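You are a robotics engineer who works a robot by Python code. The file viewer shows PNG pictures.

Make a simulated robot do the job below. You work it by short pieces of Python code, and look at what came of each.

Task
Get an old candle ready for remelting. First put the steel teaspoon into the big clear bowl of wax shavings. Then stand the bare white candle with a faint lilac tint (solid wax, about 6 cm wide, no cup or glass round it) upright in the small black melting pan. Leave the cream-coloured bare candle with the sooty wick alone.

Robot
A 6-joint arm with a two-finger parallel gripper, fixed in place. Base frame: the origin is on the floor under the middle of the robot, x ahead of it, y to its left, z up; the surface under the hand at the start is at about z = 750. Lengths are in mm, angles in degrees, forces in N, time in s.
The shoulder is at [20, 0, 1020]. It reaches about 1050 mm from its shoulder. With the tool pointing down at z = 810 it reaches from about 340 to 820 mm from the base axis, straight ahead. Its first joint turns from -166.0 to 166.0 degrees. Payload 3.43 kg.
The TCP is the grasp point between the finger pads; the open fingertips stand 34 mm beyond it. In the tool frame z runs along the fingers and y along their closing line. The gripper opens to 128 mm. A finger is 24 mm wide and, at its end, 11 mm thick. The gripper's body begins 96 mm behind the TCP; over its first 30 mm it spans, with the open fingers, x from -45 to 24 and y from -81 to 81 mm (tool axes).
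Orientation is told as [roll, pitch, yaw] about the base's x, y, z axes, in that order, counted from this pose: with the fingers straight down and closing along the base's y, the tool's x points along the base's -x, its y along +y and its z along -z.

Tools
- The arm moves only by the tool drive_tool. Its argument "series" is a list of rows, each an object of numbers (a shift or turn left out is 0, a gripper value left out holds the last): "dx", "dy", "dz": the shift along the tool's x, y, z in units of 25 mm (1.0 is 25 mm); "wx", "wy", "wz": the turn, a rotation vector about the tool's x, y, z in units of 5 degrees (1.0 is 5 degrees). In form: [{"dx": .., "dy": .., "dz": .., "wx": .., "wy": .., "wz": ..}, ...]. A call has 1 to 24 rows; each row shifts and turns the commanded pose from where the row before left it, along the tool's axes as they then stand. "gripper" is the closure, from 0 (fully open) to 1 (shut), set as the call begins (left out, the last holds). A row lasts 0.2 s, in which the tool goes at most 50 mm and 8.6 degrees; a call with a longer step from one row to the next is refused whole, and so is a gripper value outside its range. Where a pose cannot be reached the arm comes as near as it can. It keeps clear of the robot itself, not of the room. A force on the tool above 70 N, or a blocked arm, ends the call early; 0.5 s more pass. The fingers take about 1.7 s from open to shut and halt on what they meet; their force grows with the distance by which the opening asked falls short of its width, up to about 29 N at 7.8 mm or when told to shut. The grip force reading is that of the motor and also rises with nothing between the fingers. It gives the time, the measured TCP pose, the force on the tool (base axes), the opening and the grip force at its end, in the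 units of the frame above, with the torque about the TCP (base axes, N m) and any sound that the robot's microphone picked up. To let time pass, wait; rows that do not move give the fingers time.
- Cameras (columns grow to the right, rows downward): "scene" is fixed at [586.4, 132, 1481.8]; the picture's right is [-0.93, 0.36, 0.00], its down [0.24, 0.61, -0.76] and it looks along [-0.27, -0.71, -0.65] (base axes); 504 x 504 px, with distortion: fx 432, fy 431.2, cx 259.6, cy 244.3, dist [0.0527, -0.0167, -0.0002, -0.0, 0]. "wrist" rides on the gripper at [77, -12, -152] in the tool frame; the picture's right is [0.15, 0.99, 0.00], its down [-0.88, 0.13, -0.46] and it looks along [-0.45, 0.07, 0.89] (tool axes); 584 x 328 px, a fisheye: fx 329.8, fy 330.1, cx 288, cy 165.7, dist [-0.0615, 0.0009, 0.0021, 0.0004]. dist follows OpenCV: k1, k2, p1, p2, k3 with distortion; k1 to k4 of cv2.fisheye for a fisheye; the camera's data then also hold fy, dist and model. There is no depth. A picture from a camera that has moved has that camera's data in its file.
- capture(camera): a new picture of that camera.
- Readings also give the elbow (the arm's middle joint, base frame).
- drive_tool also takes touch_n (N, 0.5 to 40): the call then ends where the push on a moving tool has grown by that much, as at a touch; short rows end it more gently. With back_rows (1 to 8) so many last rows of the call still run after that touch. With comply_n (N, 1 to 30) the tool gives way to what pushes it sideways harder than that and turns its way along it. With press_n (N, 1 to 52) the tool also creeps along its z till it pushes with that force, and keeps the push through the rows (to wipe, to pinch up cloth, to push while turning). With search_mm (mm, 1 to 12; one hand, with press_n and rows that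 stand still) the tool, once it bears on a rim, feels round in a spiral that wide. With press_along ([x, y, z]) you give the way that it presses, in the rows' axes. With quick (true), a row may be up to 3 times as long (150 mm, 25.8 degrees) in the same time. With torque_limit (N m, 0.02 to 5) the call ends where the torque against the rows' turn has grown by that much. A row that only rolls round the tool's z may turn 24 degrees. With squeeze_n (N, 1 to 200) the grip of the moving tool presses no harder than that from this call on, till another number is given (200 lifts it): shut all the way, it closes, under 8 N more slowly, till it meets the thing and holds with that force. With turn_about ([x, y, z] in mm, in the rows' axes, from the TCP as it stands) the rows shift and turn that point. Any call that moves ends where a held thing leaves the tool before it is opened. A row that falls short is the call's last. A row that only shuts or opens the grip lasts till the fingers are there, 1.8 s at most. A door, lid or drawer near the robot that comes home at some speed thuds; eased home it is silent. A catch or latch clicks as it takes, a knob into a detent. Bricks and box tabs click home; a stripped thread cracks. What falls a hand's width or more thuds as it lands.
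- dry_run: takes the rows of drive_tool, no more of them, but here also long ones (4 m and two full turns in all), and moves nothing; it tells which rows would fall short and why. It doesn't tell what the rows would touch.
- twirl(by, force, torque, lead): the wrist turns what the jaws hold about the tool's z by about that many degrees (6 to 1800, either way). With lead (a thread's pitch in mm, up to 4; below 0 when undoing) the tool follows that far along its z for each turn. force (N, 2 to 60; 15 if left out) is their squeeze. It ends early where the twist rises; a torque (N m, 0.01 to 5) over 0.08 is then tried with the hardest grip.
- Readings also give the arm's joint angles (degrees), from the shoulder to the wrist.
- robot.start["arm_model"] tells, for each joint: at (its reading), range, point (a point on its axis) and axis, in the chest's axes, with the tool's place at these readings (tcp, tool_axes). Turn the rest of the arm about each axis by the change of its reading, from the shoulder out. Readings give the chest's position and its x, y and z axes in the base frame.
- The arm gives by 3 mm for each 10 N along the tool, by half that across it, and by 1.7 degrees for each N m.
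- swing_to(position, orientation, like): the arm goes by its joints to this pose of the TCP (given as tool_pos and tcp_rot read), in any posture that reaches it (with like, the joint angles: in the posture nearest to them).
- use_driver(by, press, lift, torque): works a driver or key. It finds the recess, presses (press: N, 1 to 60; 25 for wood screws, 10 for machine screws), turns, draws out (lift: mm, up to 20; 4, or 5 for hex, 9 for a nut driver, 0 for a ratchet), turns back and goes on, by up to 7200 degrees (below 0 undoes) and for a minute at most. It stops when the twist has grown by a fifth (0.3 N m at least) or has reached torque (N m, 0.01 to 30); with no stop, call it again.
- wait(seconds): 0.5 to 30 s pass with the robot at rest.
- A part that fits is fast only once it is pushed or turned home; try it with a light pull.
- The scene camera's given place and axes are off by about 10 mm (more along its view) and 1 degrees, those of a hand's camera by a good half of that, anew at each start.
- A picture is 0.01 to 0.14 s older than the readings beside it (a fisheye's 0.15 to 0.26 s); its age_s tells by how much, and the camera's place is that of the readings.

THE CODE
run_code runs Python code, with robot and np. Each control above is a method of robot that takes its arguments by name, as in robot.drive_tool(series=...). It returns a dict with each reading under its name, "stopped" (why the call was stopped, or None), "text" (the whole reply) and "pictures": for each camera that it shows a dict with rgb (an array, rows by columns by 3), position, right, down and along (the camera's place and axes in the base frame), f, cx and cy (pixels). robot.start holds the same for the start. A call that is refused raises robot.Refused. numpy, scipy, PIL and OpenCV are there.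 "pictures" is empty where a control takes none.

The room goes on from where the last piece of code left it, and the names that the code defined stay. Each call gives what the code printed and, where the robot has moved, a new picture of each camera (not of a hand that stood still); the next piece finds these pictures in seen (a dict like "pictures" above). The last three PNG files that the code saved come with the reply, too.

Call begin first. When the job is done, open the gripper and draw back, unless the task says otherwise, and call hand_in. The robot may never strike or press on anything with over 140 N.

Request:
begin()

```text
The code runs in /workdir/runs/start0.
clock: 0.0
tool_pos: [126.7, -419.5, 1109.4]
tcp_rot: [-0.1, 0.0, -0.1]
wrist_force: [-0.8, 0.4, -0.1]
wrist_torque: [0.0, 0.02, -0.01]
grip_width: 127.9
grip_force: 0.1
joint angles: [75.7, -0.9, 0.0, 104.5, 0.0, 76.4, -75.6]
elbow: [26.8, -32.2, 1419.9]
chest position: [0.4, -0.5, 1018.1]
chest axes: [[1.0, 0.0002, -0.0001], [-0.0002, 1.0, 0.0], [0.0001, 0.0, 1.0]]
at 0 s; pictures: scene, wrist
```

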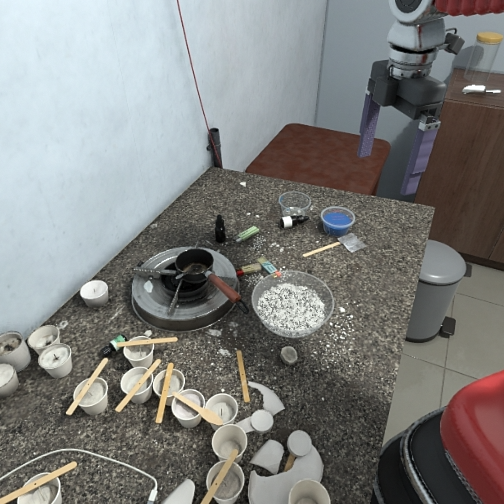

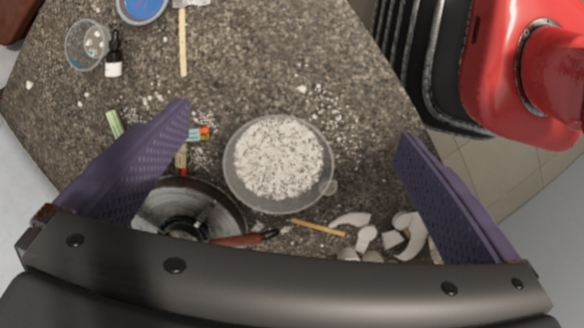

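```python
import cv2, PIL.Image as I
print(robot.start.keys())
for k,v in robot.start['pictures'].items():
    print(k,{a:(b if a!='rgb' else b.shape) for a,b in v.items()})
print(robot.start['arm_model'])
def up(rgb,name,box=None,s=2):
    if box: rgb=rgb[box[1]:box[3],box[0]:box[2]]
    im=cv2.resize(rgb,None,fx=s,fy=s,interpolation=cv2.INTER_CUBIC)
    I.fromarray(im).save(name)
P=robot.start['pictures']
up(P['scene']['rgb'],'a.png',(0,160,380,504),3)
up(P['wrist']['rgb'],'b.png',None,2)
```

```text
dict_keys(['stopped', 'text', 'clock', 'tool_pos', 'tcp_rot', 'wrist_force', 'wrist_torque', 'grip_width', 'grip_force', 'joint angles', 'elbow', 'chest position', 'chest axes', 'pictures', 'arm_model'])
scene {'position': array([ 586.4,  132. , 1481.8]), 'right': array([-0.932 ,  0.3625,  0.    ]), 'down': array([ 0.2365,  0.608 , -0.7579]), 'along': array([-0.2747, -0.7064, -0.6524]), 'f': 432.0, 'cx': 259.6, 'cy': 244.3, 'fy': 431.2, 'dist': array([ 0.0527, -0.0167, -0.0002, -0.    ,  0.    ]), 'model': 'radial', 'age_s': 0.022, 'rgb': (504, 504, 3)}
wrist {'position': array([  49.8, -431.1, 1264.4]), 'right': array([-0.146 ,  0.9893, -0.0017]), 'down': array([0.8807, 0.1307, 0.4553]), 'along': array([ 0.4507,  0.0649, -0.8904]), 'f': 329.8, 'cx': 288.0, 'cy': 165.7, 'fy': 330.1, 'dist': array([-0.0615,  0.0009,  0.0021,  0.0004]), 'model': 'fisheye', 'age_s': 0.185, 'rgb': (328, 584, 3)}
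{'at': [75.7, -0.93, 0.0, 104.52, -0.03, 76.35, -75.63], 'range': [[-164.0, 164.0], [-84.0, 118.0], [0.0, 0.0], [2.0, 147.0], [-164.0, 164.0], [-115.0, 115.0], [-172.0, 172.0]], 'point': [[19.9, 0.0, -173.5], [19.9, 0.0, 1.5], [19.4, 1.9, 121.0], [28.2, -32.5, 400.5], [61.4, -162.7, 409.2], [126.9, -419.9, 345.1], [126.9, -419.9, 275.1]], 'axis': [[0.0001, 0.0, -1.0], [0.969, 0.247, 0.0001], [0.0, 0.0, 0.0], [0.969, 0.247, 0.0001], [0.2401, -0.9419, -0.2349], [0.969, 0.2471, -0.0005], [-0.0002, -0.0011, -1.0]], 'slides': [False, False, False, False, False, False, False], 'tcp': [126.9, -420.2, 94.1], 'tool_axes': [[-1.0, 0.0011, 0.0002], [0.0011, 1.0, -0.0011], [-0.0002, -0.0011, -1.0]]}
at 0 s; pictures: a.png, b.png
```

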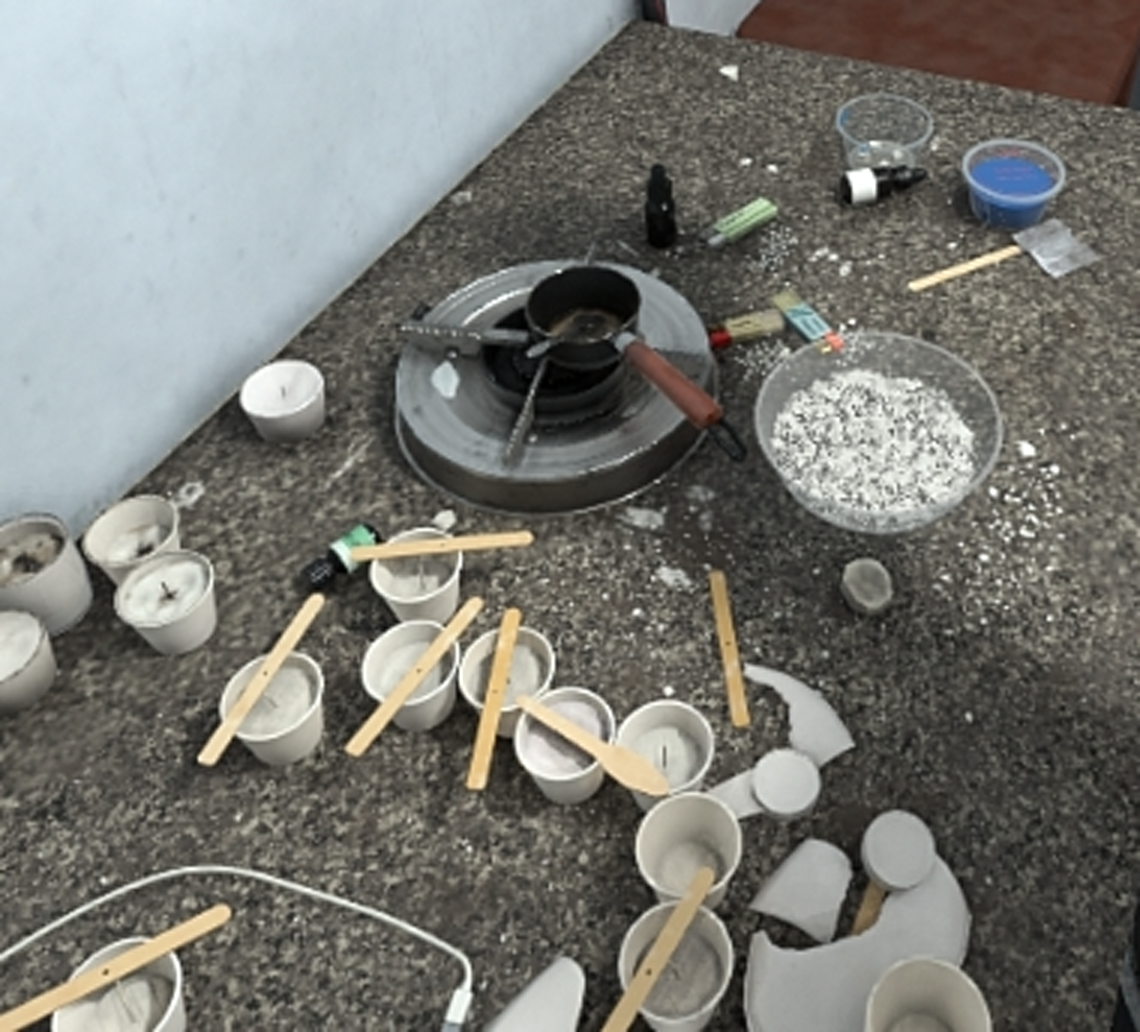

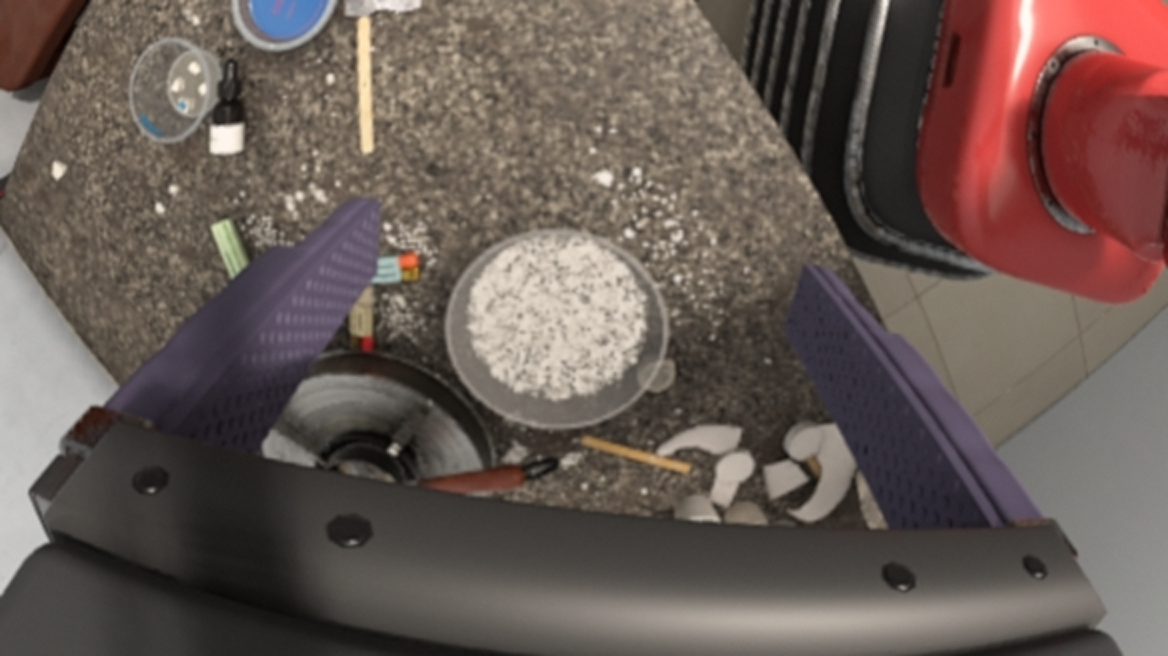

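```python
from scipy.spatial.transform import Rotation as Rot
def ray(c,u,v):
    K=np.array([[c['f'],0,c['cx']],[0,c.get('fy',c['f']),c['cy']],[0,0,1]])
    p=np.array([[[u,v]]],float)
    if c['model']=='fisheye': q=cv2.fisheye.undistortPoints(p,K,np.array(c['dist'],float))[0,0]
    else: q=cv2.undistortPoints(p,K,np.array(c['dist'],float))[0,0]
    d=q[0]*c['right']+q[1]*c['down']+c['along']
    return d/np.linalg.norm(d)
def onz(c,u,v,z):
    d=ray(c,u,v); return c['position']+d*(z-c['position'][2])/d[2]
def proj(c,p):
    K=np.array([[c['f'],0,c['cx']],[0,c.get('fy',c['f']),c['cy']],[0,0,1]])
    q=(np.atleast_2d(p)-c['position'])@np.array([c['right'],c['down'],c['along']]).T
    if c['model']=='fisheye': r=cv2.fisheye.projectPoints(q.reshape(-1,1,3),np.zeros(3),np.zeros(3),K,np.array(c['dist'],float))[0]
    else: r=cv2.projectPoints(q.reshape(-1,1,3),np.zeros(3),np.zeros(3),K,np.array(c['dist'],float))[0]
    return r.reshape(-1,2).squeeze()
def tri(obs):
    A=np.zeros((3,3));b=np.zeros(3)
    for c,u,v in obs:
        d=ray(c,u,v);M=np.eye(3)-np.outer(d,d);A+=M;b+=M@c['position']
    p=np.linalg.solve(A,b)
    return p,[np.round(proj(c,p)-[u,v],1) for c,u,v in obs]
np.set_printoptions(precision=1,suppress=True)
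S=P['scene'];W=P['wrist']
print('bowl',tri([(S,292.5,304),(W,279,164)]))
print('stick end',tri([(S,304,255),(W,183,75)]))
print('stick2',tri([(S,239,351),(W,292,220)]))
print('chip',tri([(S,243,184),(W,29,85)]))
print('handle',tri([(S,246,312),(W,278,232)]))
for n,u,v,z in [('pan',194,260,860),('candle',94,289,790),('c2',43,337,800),('c3',55,356,800),('c4',5,345,800),('c5',0,375,800),('wall',100,272,750),('wall',213,168,750),('wall',30,335,750)]:
    print(n,onz(S,u,v,z))
up(S['rgb'],'a.png',(120,230,260,335),8)
up(S['rgb'],'b.png',(0,270,130,410),8)
```

```text
bowl (array([ 295.6, -413.6,  782.7]), [array([1.5, 0.9]), array([-1.8,  1.4])])
stick end (array([ 177.1, -596.7,  730.6]), [array([1. , 0.7]), array([-1.5,  1.1])])
stick2 (array([ 433.4, -369.9,  743.1]), [array([1.2, 0.9]), array([-1.3,  0.9])])
chip (array([ 208.8, -987.7,  723.1]), [array([-0.2, -0.3]), array([ 0.4, -0.2])])
handle (array([ 406.3, -399. ,  820.1]), [array([1.2, 0.9]), array([-1.4,  1. ])])
pan [ 472.3 -544.   860. ]
candle [ 685.1 -608.4  790. ]
c2 [ 784.6 -502.5  800. ]
c3 [ 764.7 -448.4  800. ]
c4 [ 849.8 -508.9  800. ]
c5 [ 854.3 -442.2  800. ]
wall [ 672.4 -704.   750. ]
wall [  281.4 -1071.3   750. ]
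wall [ 823.6 -564.2  750. ]
at 0 s; pictures: a.png, b.png
```

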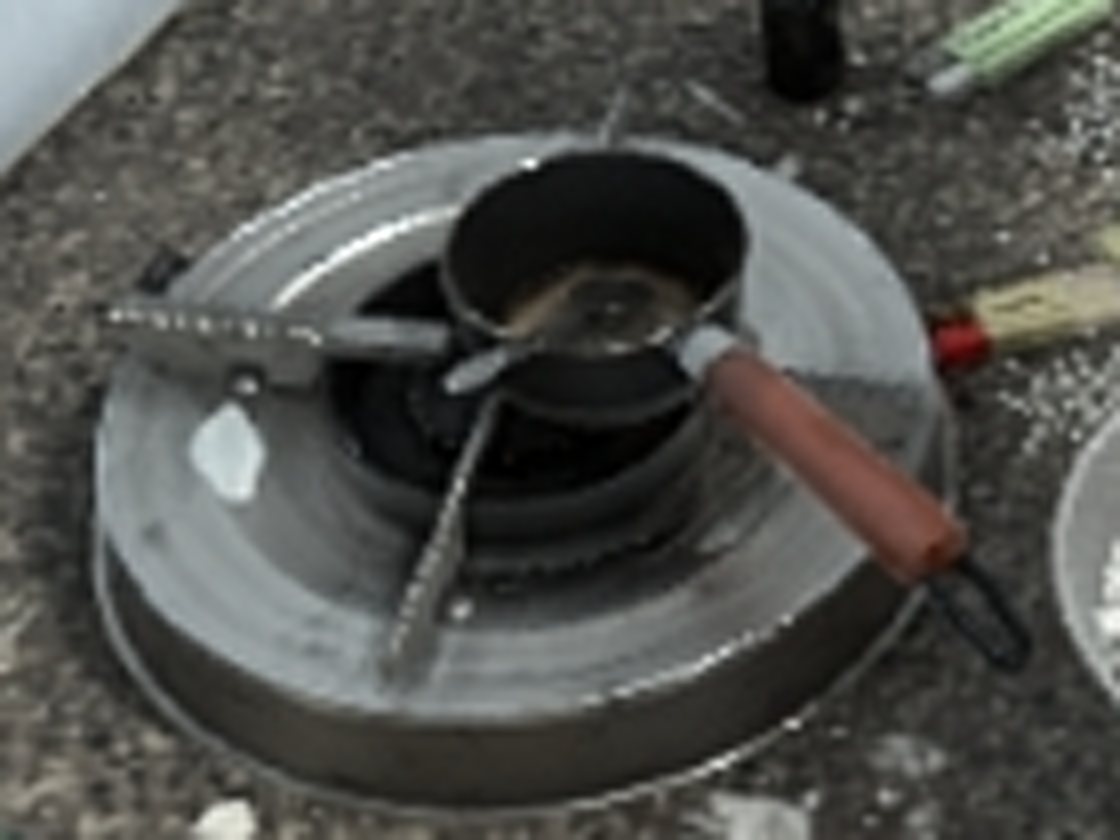

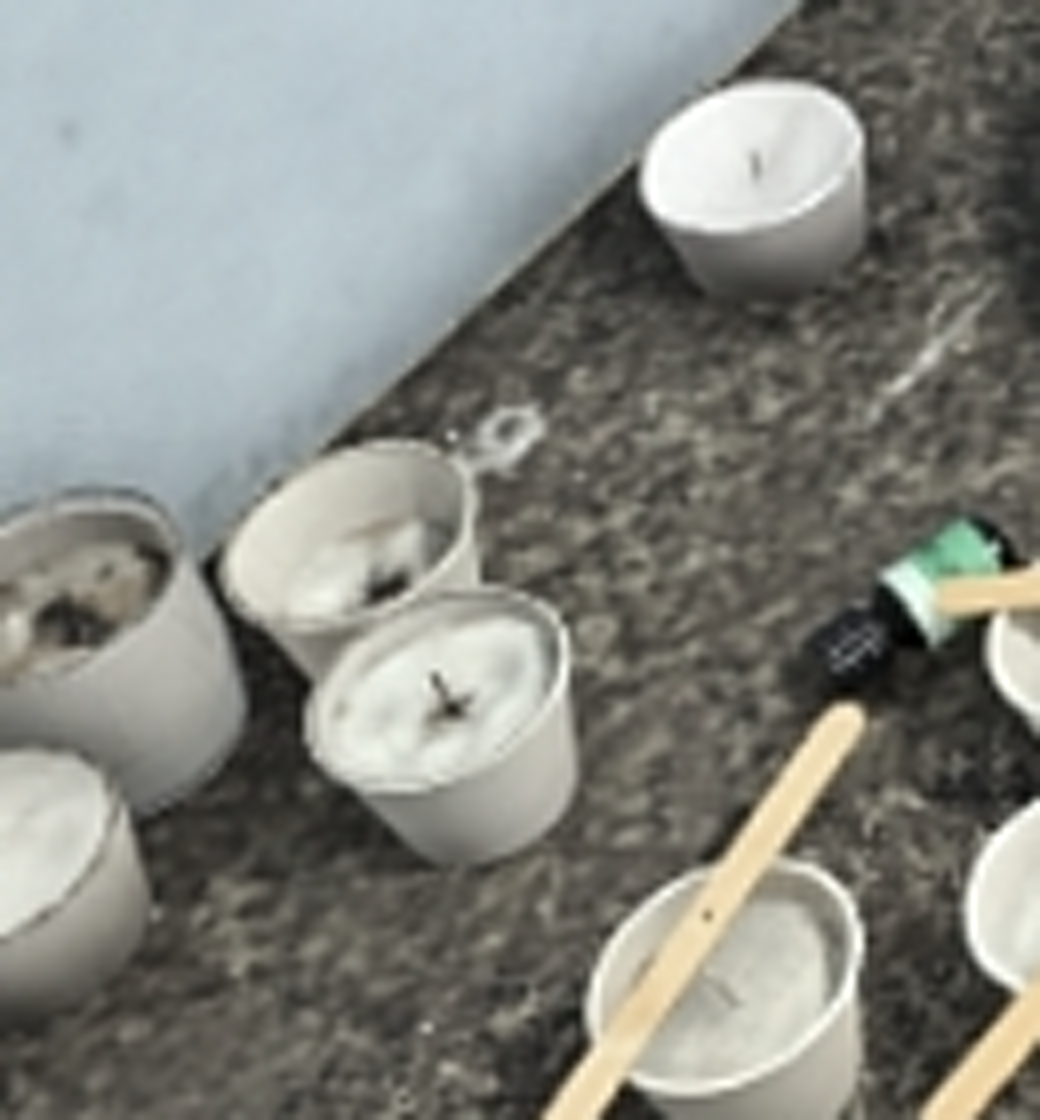

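```python
R0=np.diag([-1.,1,-1])
def RR(rpy): return Rot.from_euler('xyz',rpy,degrees=True).as_matrix()@R0
def RPY(R): return Rot.from_matrix(R@R0.T).as_euler('xyz',degrees=True)
last=robot.start
def pose(): return np.array(last['tool_pos'],float),RR(last['tcp_rot'])
def rows_to(p1,R1,step=30,astep=6,p0=None,Rs=None):
    if p0 is None: p0,Rs=pose()
    p1=np.array(p1,float)
    rv=Rot.from_matrix(Rs.T@R1).as_rotvec()
    n=max(1,int(np.ceil(max(np.linalg.norm(p1-p0)/step,np.degrees(np.linalg.norm(rv))/astep))))
    rows=[];R=Rs.copy()
    for i in range(n):
        d=R.T@(p1-p0)/n/25; w=np.degrees(rv)/n/5
        rows.append(dict(dx=d[0],dy=d[1],dz=d[2],wx=w[0],wy=w[1],wz=w[2]))
        R=R@Rot.from_rotvec(rv/n).as_matrix()
    return [{k:float(v) for k,v in r.items()} for r in rows]
def rep(r):
    print({k:r.get(k) for k in ['clock','stopped','tool_pos','tcp_rot','wrist_force','wrist_torque','grip_width','grip_force','joint angles']})
def drive(rows,**kw):
    global last
    for i in range(0,len(rows),24):
        last=robot.drive_tool(series=rows[i:i+24],**kw)
        if last['stopped']: break
    rep(last)
    if 'sound' in last['text'].lower() or 'short' in last['text'].lower(): print(last['text'])
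    return last
def go(p,R=None,step=30,astep=6,**kw):
    if R is None: R=pose()[1]
    return drive(rows_to(p,R,step,astep),**kw)
def dry(p,R):
    r=robot.dry_run(series=rows_to(p,R,100,20)); print(r['text'])
def cap(n='wrist'):
    return robot.capture(camera=n)['pictures'][n]
dry([430,-480,1040],RR([0,0,-45]))
r=go([430,-480,1040],RR([0,0,-45]))
print(r['text'], r['pictures'].keys())
W1=cap();up(W1['rgb'],'a.png',None,2)
```

```text
every row is in reach
{'clock': 3.5, 'stopped': None, 'tool_pos': [430.4, -481.0, 1041.8], 'tcp_rot': [0.0, 0.2, -45.0], 'wrist_force': [0.9, 0.5, 0.4], 'wrist_torque': [0.02, 0.01, 0.0], 'grip_width': 127.9, 'grip_force': 0.1, 'joint angles': [49.5, 29.8, 0.0, 73.2, -0.1, 77.1, -4.4]}
clock: 3.5
tool_pos: [430.4, -481.0, 1041.8]
tcp_rot: [0.0, 0.2, -45.0]
wrist_force: [0.9, 0.5, 0.4]
wrist_torque: [0.02, 0.01, 0.0]
grip_width: 127.9
grip_force: 0.1
joint angles: [49.5, 29.8, 0.0, 73.2, -0.1, 77.1, -4.4]
elbow: [169.9, -178.2, 1344.8]
joints allow a turn about the tool's z of: [170.0, -160.0]
chest position: [0.6, -0.5, 1018.1]
chest axes: [[1.0, 0.0002, -0.0003], [-0.0002, 1.0, 0.0], [0.0003, 0.0, 1.0]] dict_keys([])
at 4 s; pictures: scene, wrist, a.png
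```

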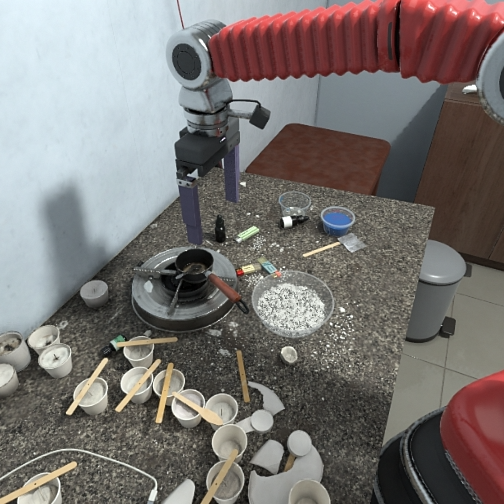

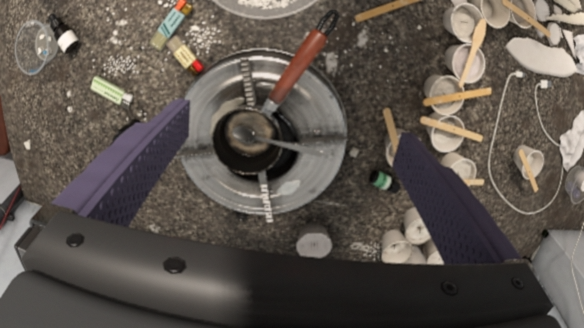

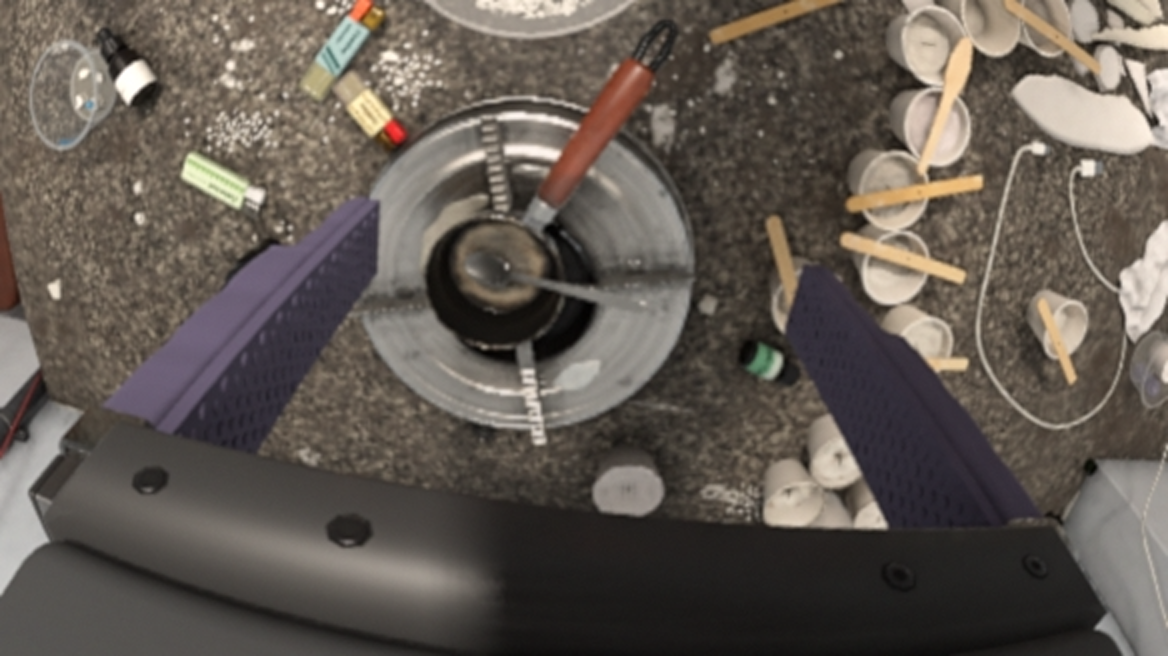

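```python
up(W1['rgb'],'a.png',(190,80,350,190),7)
go([440,-490,970],RR([0,0,-45]))
robot.wait(seconds=0.5)
W2=cap();up(W2['rgb'],'b.png',(170,70,410,250),5)
```

```text
{'clock': 9.2, 'stopped': None, 'tool_pos': [438.8, -488.6, 970.2], 'tcp_rot': [0.1, 0.0, -45.0], 'wrist_force': [-0.1, 0.1, -0.6], 'wrist_torque': [0.04, 0.03, -0.01], 'grip_width': 127.9, 'grip_force': 0.1, 'joint angles': [49.4, 33.6, 0.0, 77.4, 0.1, 68.9, -4.4]}
at 11 s; pictures: scene, wrist, a.png, b.png
```

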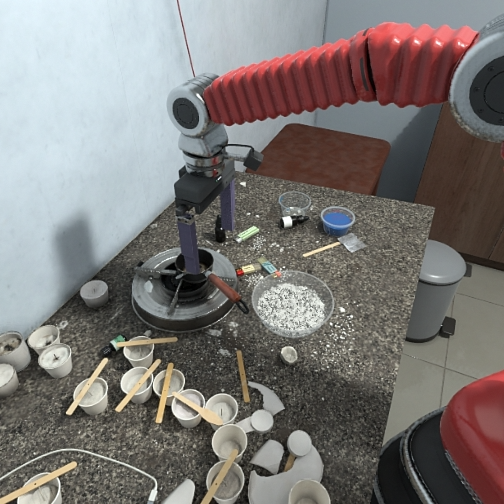

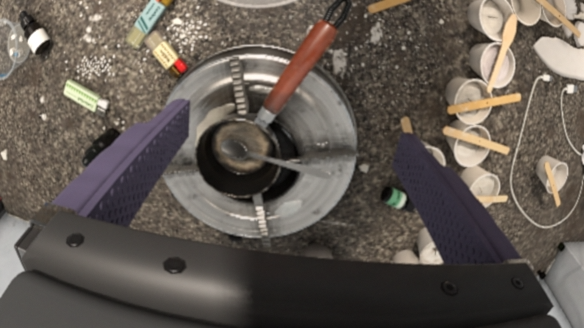

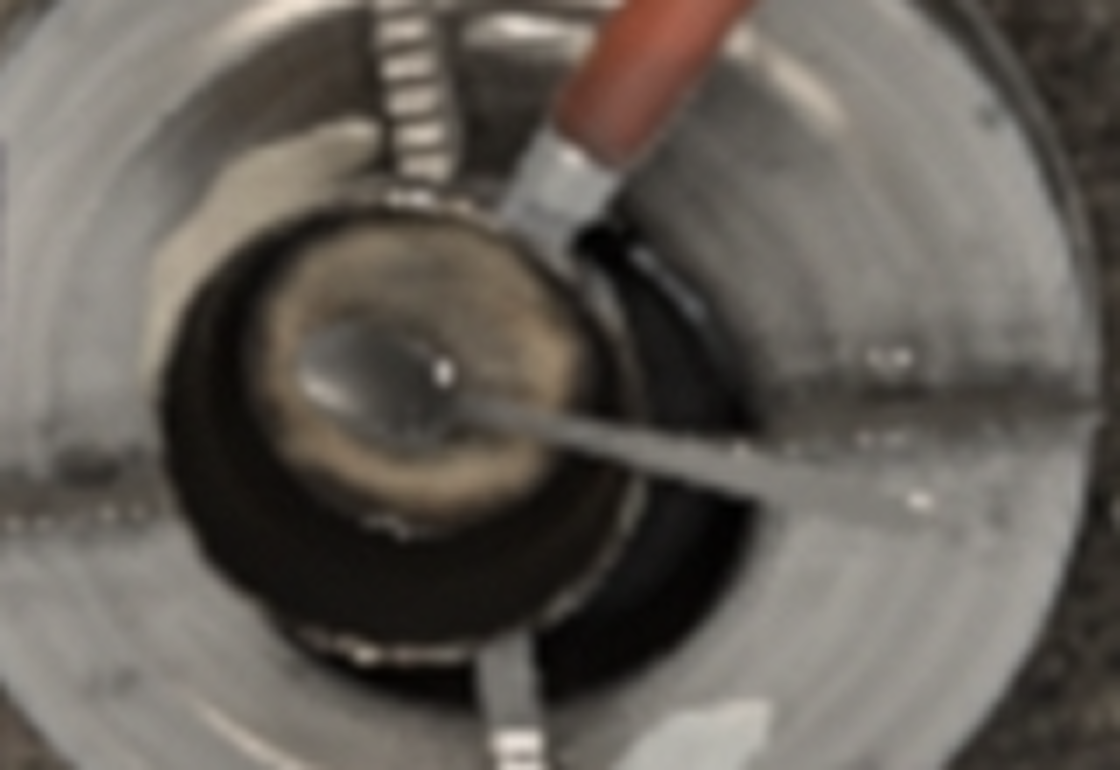

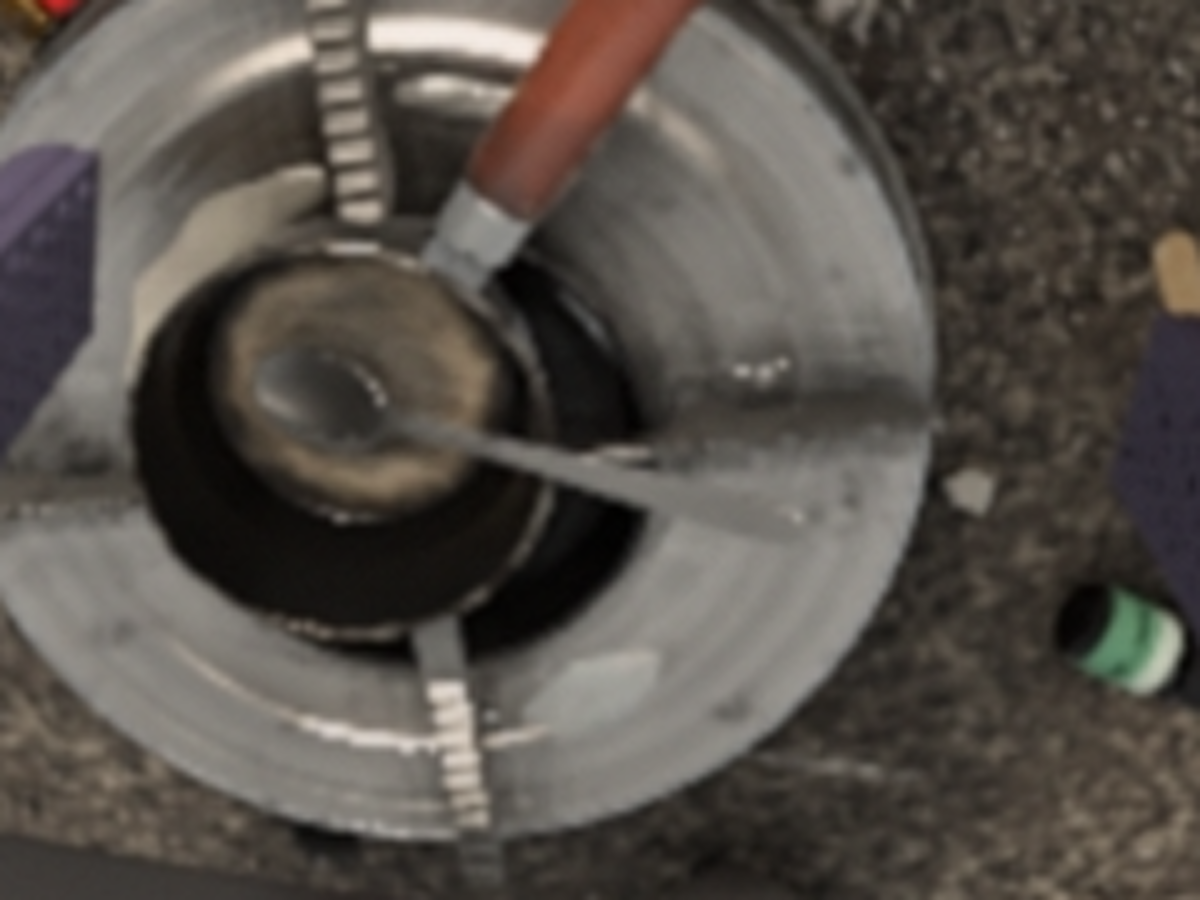

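```python
views=[W1,W2]
def look(name=None):
    global last
    last=robot.wait(seconds=0.6)
    c=cap(); c['tp'],c['tR']=pose(); views.append(c)
    if name: up(c['rgb'],name,None,2)
    return c
W1['tp']=np.array([430.4,-481.0,1041.8]);W1['tR']=RR([0,.2,-45])
W2['tp'],W2['tR']=pose()
go([480,-530,970],RR([0,0,0]));look('a.png')
go([510,-490,970],RR([0,0,-50]));look()
go([490,-490,970],RR([0,0,-100]));look('b.png')
go([500,-500,970],RR([0,0,-140]));look('c.png')
```

```text
{'clock': 13.2, 'stopped': None, 'tool_pos': [479.0, -529.8, 973.0], 'tcp_rot': [0.0, 0.1, 0.1], 'wrist_force': [0.2, -0.1, -0.8], 'wrist_torque': [-0.01, 0.03, -0.03], 'grip_width': 127.9, 'grip_force': 0.1, 'joint angles': [49.0, 43.2, 0.0, 60.9, 0.0, 76.0, -49.1]}
{'clock': 16.1, 'stopped': None, 'tool_pos': [513.1, -491.2, 969.2], 'tcp_rot': [0.5, -0.2, -50.0], 'wrist_force': [0.1, 0.0, -0.4], 'wrist_torque': [0.0, -0.02, -0.01], 'grip_width': 127.9, 'grip_force': 0.2, 'joint angles': [45.1, 42.0, 0.0, 63.4, 0.4, 74.5, 4.9]}
{'clock': 19.0, 'stopped': None, 'tool_pos': [489.3, -489.6, 969.8], 'tcp_rot': [-0.1, -0.3, -99.9], 'wrist_force': [0.3, -0.7, 0.2], 'wrist_torque': [0.02, -0.01, 0.0], 'grip_width': 127.9, 'grip_force': 0.0, 'joint angles': [46.1, 39.1, 0.0, 68.2, -0.3, 72.5, 53.9]}
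{'clock': 21.5, 'stopped': None, 'tool_pos': [500.5, -498.9, 968.7], 'tcp_rot': [-0.1, 0.1, -140.5], 'wrist_force': [0.1, 0.5, -0.1], 'wrist_torque': [0.01, 0.01, -0.03], 'grip_width': 127.9, 'grip_force': 0.1, 'joint angles': [46.2, 41.8, 0.0, 63.6, 0.1, 74.7, 94.1]}
at 22 s; pictures: scene, wrist, a.png, b.png, c.png
```

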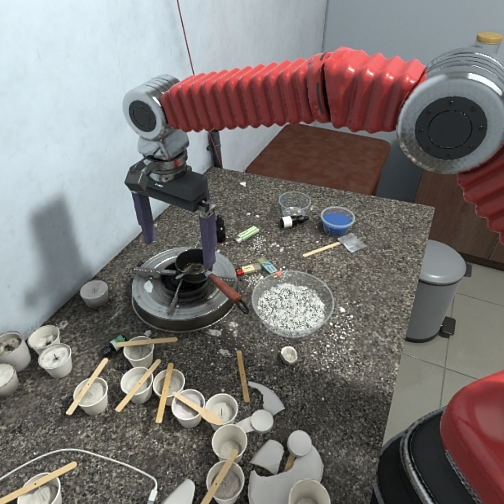

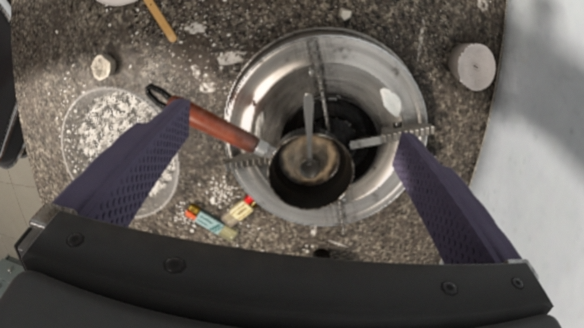

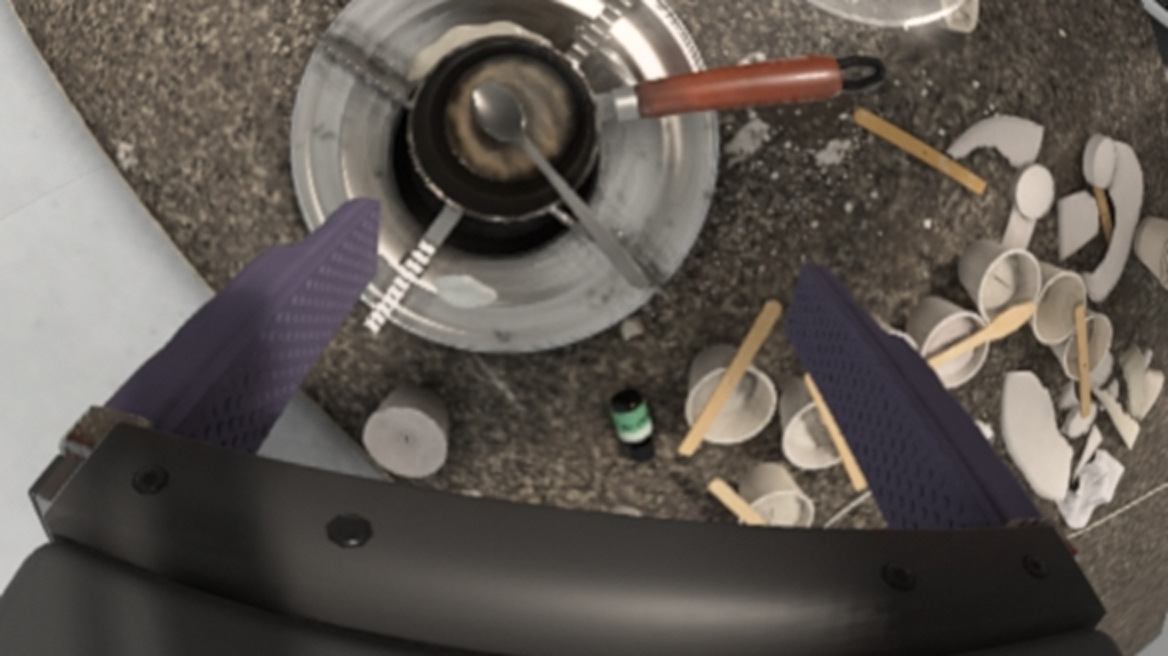

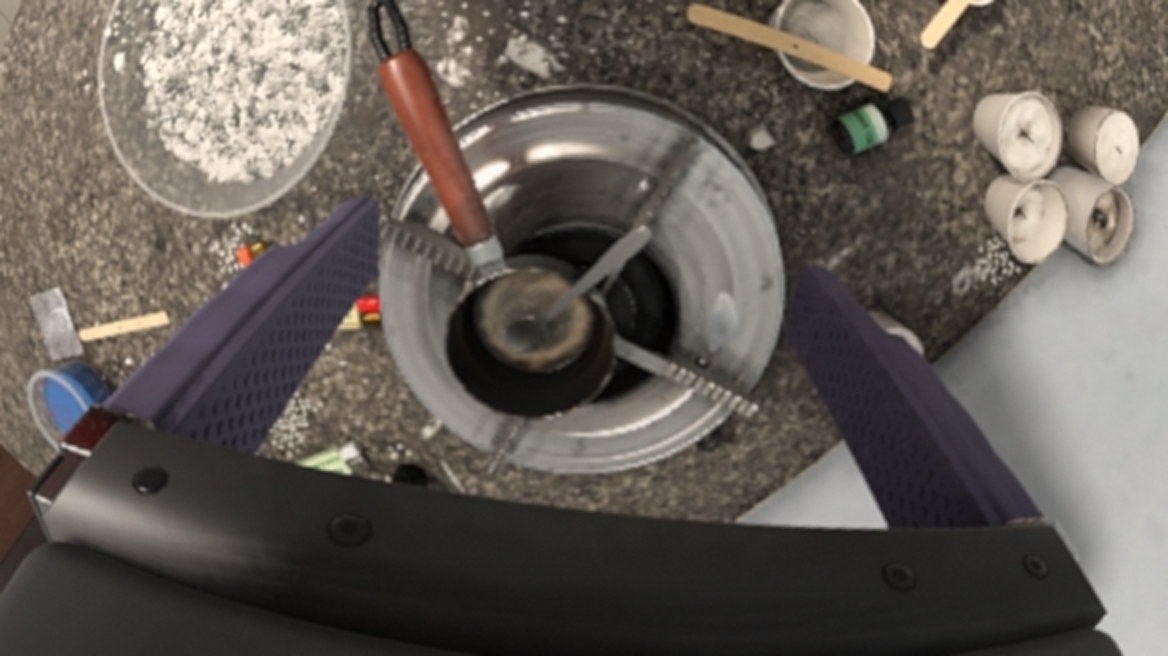

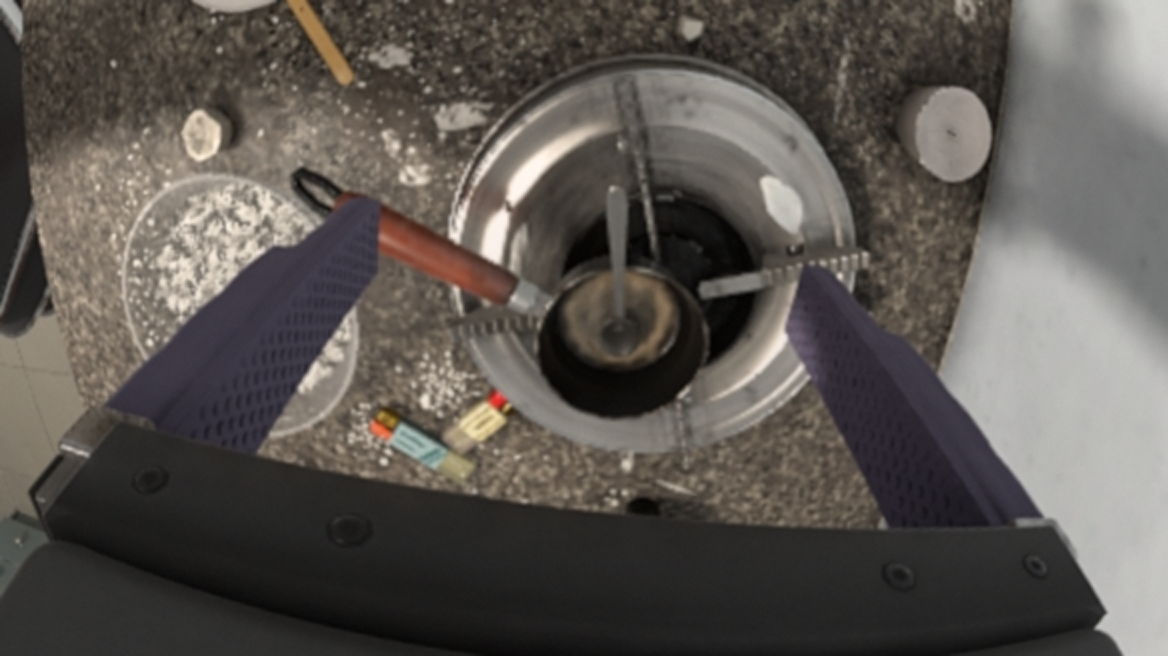

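```python
from scipy.optimize import least_squares
W['tp']=np.array(robot.start['tool_pos']);W['tR']=RR(robot.start['tcp_rot'])
allv=[W]+views
def rays_cam(c,uv):
    K=np.array([[c['f'],0,c['cx']],[0,c.get('fy',c['f']),c['cy']],[0,0,1]])
    p=np.array(uv,float).reshape(-1,1,2)
    q=(cv2.fisheye.undistortPoints(p,K,np.array(c['dist'],float)) if c['model']=='fisheye' else cv2.undistortPoints(p,K,np.array(c['dist'],float))).reshape(-1,2)
    d=np.c_[q,np.ones(len(q))];return d/np.linalg.norm(d,axis=1)[:,None]
mask=np.full((328,584),255,np.uint8)
cv2.fillPoly(mask,[np.array([[0,328],[0,235],[45,195],[120,120],[185,92],[197,100],[195,140],[140,220],[300,240],[435,255],[385,165],[400,125],[460,160],[530,250],[584,300],[584,328]])],0)
def ortho(c,z=745,x0=100,x1=950,y0=-900,y1=-100,s=1.0):
    xs,ys=np.meshgrid(np.arange(x0,x1,s),np.arange(y1,y0,-s))
    pts=np.c_[xs.ravel(),ys.ravel(),np.full(xs.size,z)]
    uv=proj(c,pts).reshape(xs.shape+(2,)).astype(np.float32)
    im=cv2.remap(c['rgb'],uv[...,0],uv[...,1],cv2.INTER_CUBIC)
    m=cv2.remap(mask if c['model']=='fisheye' else np.full((504,504),255,np.uint8),uv[...,0],uv[...,1],cv2.INTER_NEAREST)
    return im,m,uv
sift=cv2.SIFT_create(contrastThreshold=0.01)
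def feats(c):
    im,m,uv=ortho(c)
    k,d=sift.detectAndCompute(cv2.cvtColor(im,cv2.COLOR_RGB2GRAY),cv2.erode(m,np.ones((9,9),np.uint8)))
    xy=np.array([a.pt for a in k]); pts=np.c_[100+xy[:,0],-100-xy[:,1],np.full(len(xy),745)]
    return pts,proj(c,pts),d
cams=allv+[S]
F=[feats(c) for c in cams]
M=[]
for i in range(len(cams)):
    for j in range(i+1,len(cams)):
        mm=cv2.BFMatcher().knnMatch(F[i][2],F[j][2],k=2)
        g=[(a.queryIdx,a.trainIdx) for a,b in mm if a.distance<0.8*b.distance and np.linalg.norm(F[i][0][a.queryIdx]-F[j][0][a.trainIdx])<40]
        if len(g)<12: continue
        g=np.array(g)
        H,inl=cv2.findHomography(F[i][0][g[:,0],:2],F[j][0][g[:,1],:2],cv2.RANSAC,1.5)
        g=g[inl.ravel()>0]
        if len(g)>=12: M.append((i,j,rays_cam(cams[i],F[i][1][g[:,0]]),rays_cam(cams[j],F[j][1][g[:,1]])));print(i,j,len(g),end=' | ')
```

```text
0 1 328 | 0 2 258 | 0 3 53 | 0 4 186 | 0 5 239 | 0 6 176 | 0 7 408 | 1 2 1702 | 1 3 432 | 1 4 1135 | 1 5 249 | 1 6 239 | 1 7 368 | 2 3 470 | 2 4 1413 | 2 5 289 | 2 6 275 | 2 7 380 | 3 4 230 | 3 5 172 | 3 6 466 | 3 7 317 | 4 5 513 | 4 6 268 | 4 7 374 | 5 6 394 | 5 7 420 | 6 7 344 |
at 22 s; pictures: none, as the robot has not moved
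```

```python
def Rc(c): return np.array([c['right'],c['down'],c['along']]).T
nW=len(allv)
def camposes(x):
    out=[]
    for i,c in enumerate(cams):
        if i<nW:
            R=Rc(c)@Rot.from_rotvec(np.radians(x[3:6]+x[13+6*i+3:13+6*i+6])).as_matrix(); p=c['position']+Rc(c)@x[0:3]+x[13+6*i:13+6*i+3]
        else:
            R=Rc(c)@Rot.from_rotvec(np.radians(x[9:12])).as_matrix(); p=c['position']+x[6:9]
        out.append((p,R))
    return out
rng=np.random.default_rng(0)
M2=[]
for i,j,a,b in M:
    k=rng.permutation(len(a))[:120];M2.append((i,j,a[k],b[k]))
def res(x):
    cp=camposes(x);r=[]
    for i,j,a,b in M2:
        da=a@cp[i][1].T;db=b@cp[j][1].T
        pa=cp[i][0]+da*((x[12]-cp[i][0][2])/da[:,2])[:,None];pb=cp[j][0]+db*((x[12]-cp[j][0][2])/db[:,2])[:,None]
        r.append((pa-pb)[:,:2].ravel()/0.8)
    r.append(x[0:3]/6);r.append(x[3:6]/.7);r.append(x[6:9]/12);r.append(x[9:12]/1)
    r.append((x[13:].reshape(-1,6)/[.3,.3,.3,.05,.05,.05]).ravel())
    return np.concatenate(r)
x0=np.zeros(13+6*nW);x0[12]=745
sol=least_squares(res,x0,loss='soft_l1')
X=sol.x
with np.printoptions(precision=2):
    print(X[:13],np.median(abs(res(X))),np.median(abs(res(x0))));print(X[13:].reshape(-1,6))
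def fix(c):
    c=dict(c)
    if c['model']=='fisheye':
        R=Rc(c)@Rot.from_rotvec(np.radians(X[3:6])).as_matrix(); p=c['position']+Rc(c)@X[0:3]
    else:
        R=Rc(c)@Rot.from_rotvec(np.radians(X[9:12])).as_matrix(); p=c['position']+X[6:9]
    c['position']=p;c['right'],c['down'],c['along']=R.T
    return c
V=[]
for c,(p,R) in zip(cams,camposes(X)):
    c=dict(c);c['position']=p;c['right'],c['down'],c['along']=R.T;V.append(c)
Sf=V[-1]
def mosaic(cs,p,name,half=45,s=6):
    ims=[]
    for c in cs:
        u,v=np.round(proj(c,p)).astype(int)
        pad=cv2.copyMakeBorder(c['rgb'],200,200,200,200,cv2.BORDER_CONSTANT)
        ims.append(cv2.resize(pad[v+200-half:v+200+half,u+200-half:u+200+half],None,fx=s,fy=s,interpolation=cv2.INTER_CUBIC))
        print('origin',u-half,v-half)
    while len(ims)%2: ims.append(ims[0]*0)
    I.fromarray(np.vstack([np.hstack(ims[i:i+2]) for i in range(0,len(ims),2)])).save(name)
print(tri([(V[3],322,141),(V[5],324,114),(V[6],307,93)]))
print(tri([(V[3],238,43),(V[5],256,169),(V[6],309,173)]))
```

```text
[ -2.73   7.53   2.15   0.07  -0.19  -0.51   1.94   2.59   3.73   0.67
   0.43  -0.55 755.45] 0.26994758383318995 5.810493894796309
[[ 0.35 -0.07 -0.06 -0.    0.03  0.06]
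 [ 1.64 -0.02 -0.02  0.03 -0.02  0.02]
 [-0.61  0.38  0.06 -0.03  0.07  0.02]
 [-0.03 -0.19 -0.74 -0.01 -0.13 -0.06]
 [-0.44  0.17  1.39  0.01  0.02  0.02]
 [ 0.29 -0.05  0.65  0.02  0.01 -0.06]
 [-0.25 -0.08 -0.59 -0.01 -0.03 -0.02]]
(array([ 512.8, -500.5,  874. ]), [array([-1. ,  1.2]), array([-1.5, -0.3]), array([-0.2, -0.6])])
(array([ 447.8, -587. ,  804.5]), [array([ 1.1, -0.7]), array([0.1, 0.6]), array([ 0.8, -0.2])])
at 22 s; pictures: none, as the robot has not moved
```

```python
c=V[6]
for cc in (allv[6],V[6]):
    print([np.round(proj(cc,c['tp']+c['tR']@np.array(q)),1) for q in [(12,-64,34),(-12,-64,34),(12,64,34),(-12,64,34),(0,0,0),(0,0,34)]])
mosaic([V[2],V[3],V[5],V[6]],[482,-540,845],'a.png',60,5)
mosaic([V[1],V[4],Sf],[482,-540,845],'b.png',60,5)
up(V[6]['rgb'],'c.png',(150,80,450,200),4)
```

```text
[array([188., 109.]), array([187. , 144.2]), array([389.6, 136.8]), array([380.2, 169.7]), array([287.7, 164.4]), array([287.8, 139.6])]
[array([193.5,  95.6]), array([191.7, 131.6]), array([396.4, 126.1]), array([386.7, 159.7]), array([294.7, 150.3]), array([294.1, 127.4])]
origin 214 98
origin 220 31
origin 226 85
origin 248 78
origin 217 81
origin 167 44
origin 128 212
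at 22 s; pictures: a.png, b.png, c.png
```

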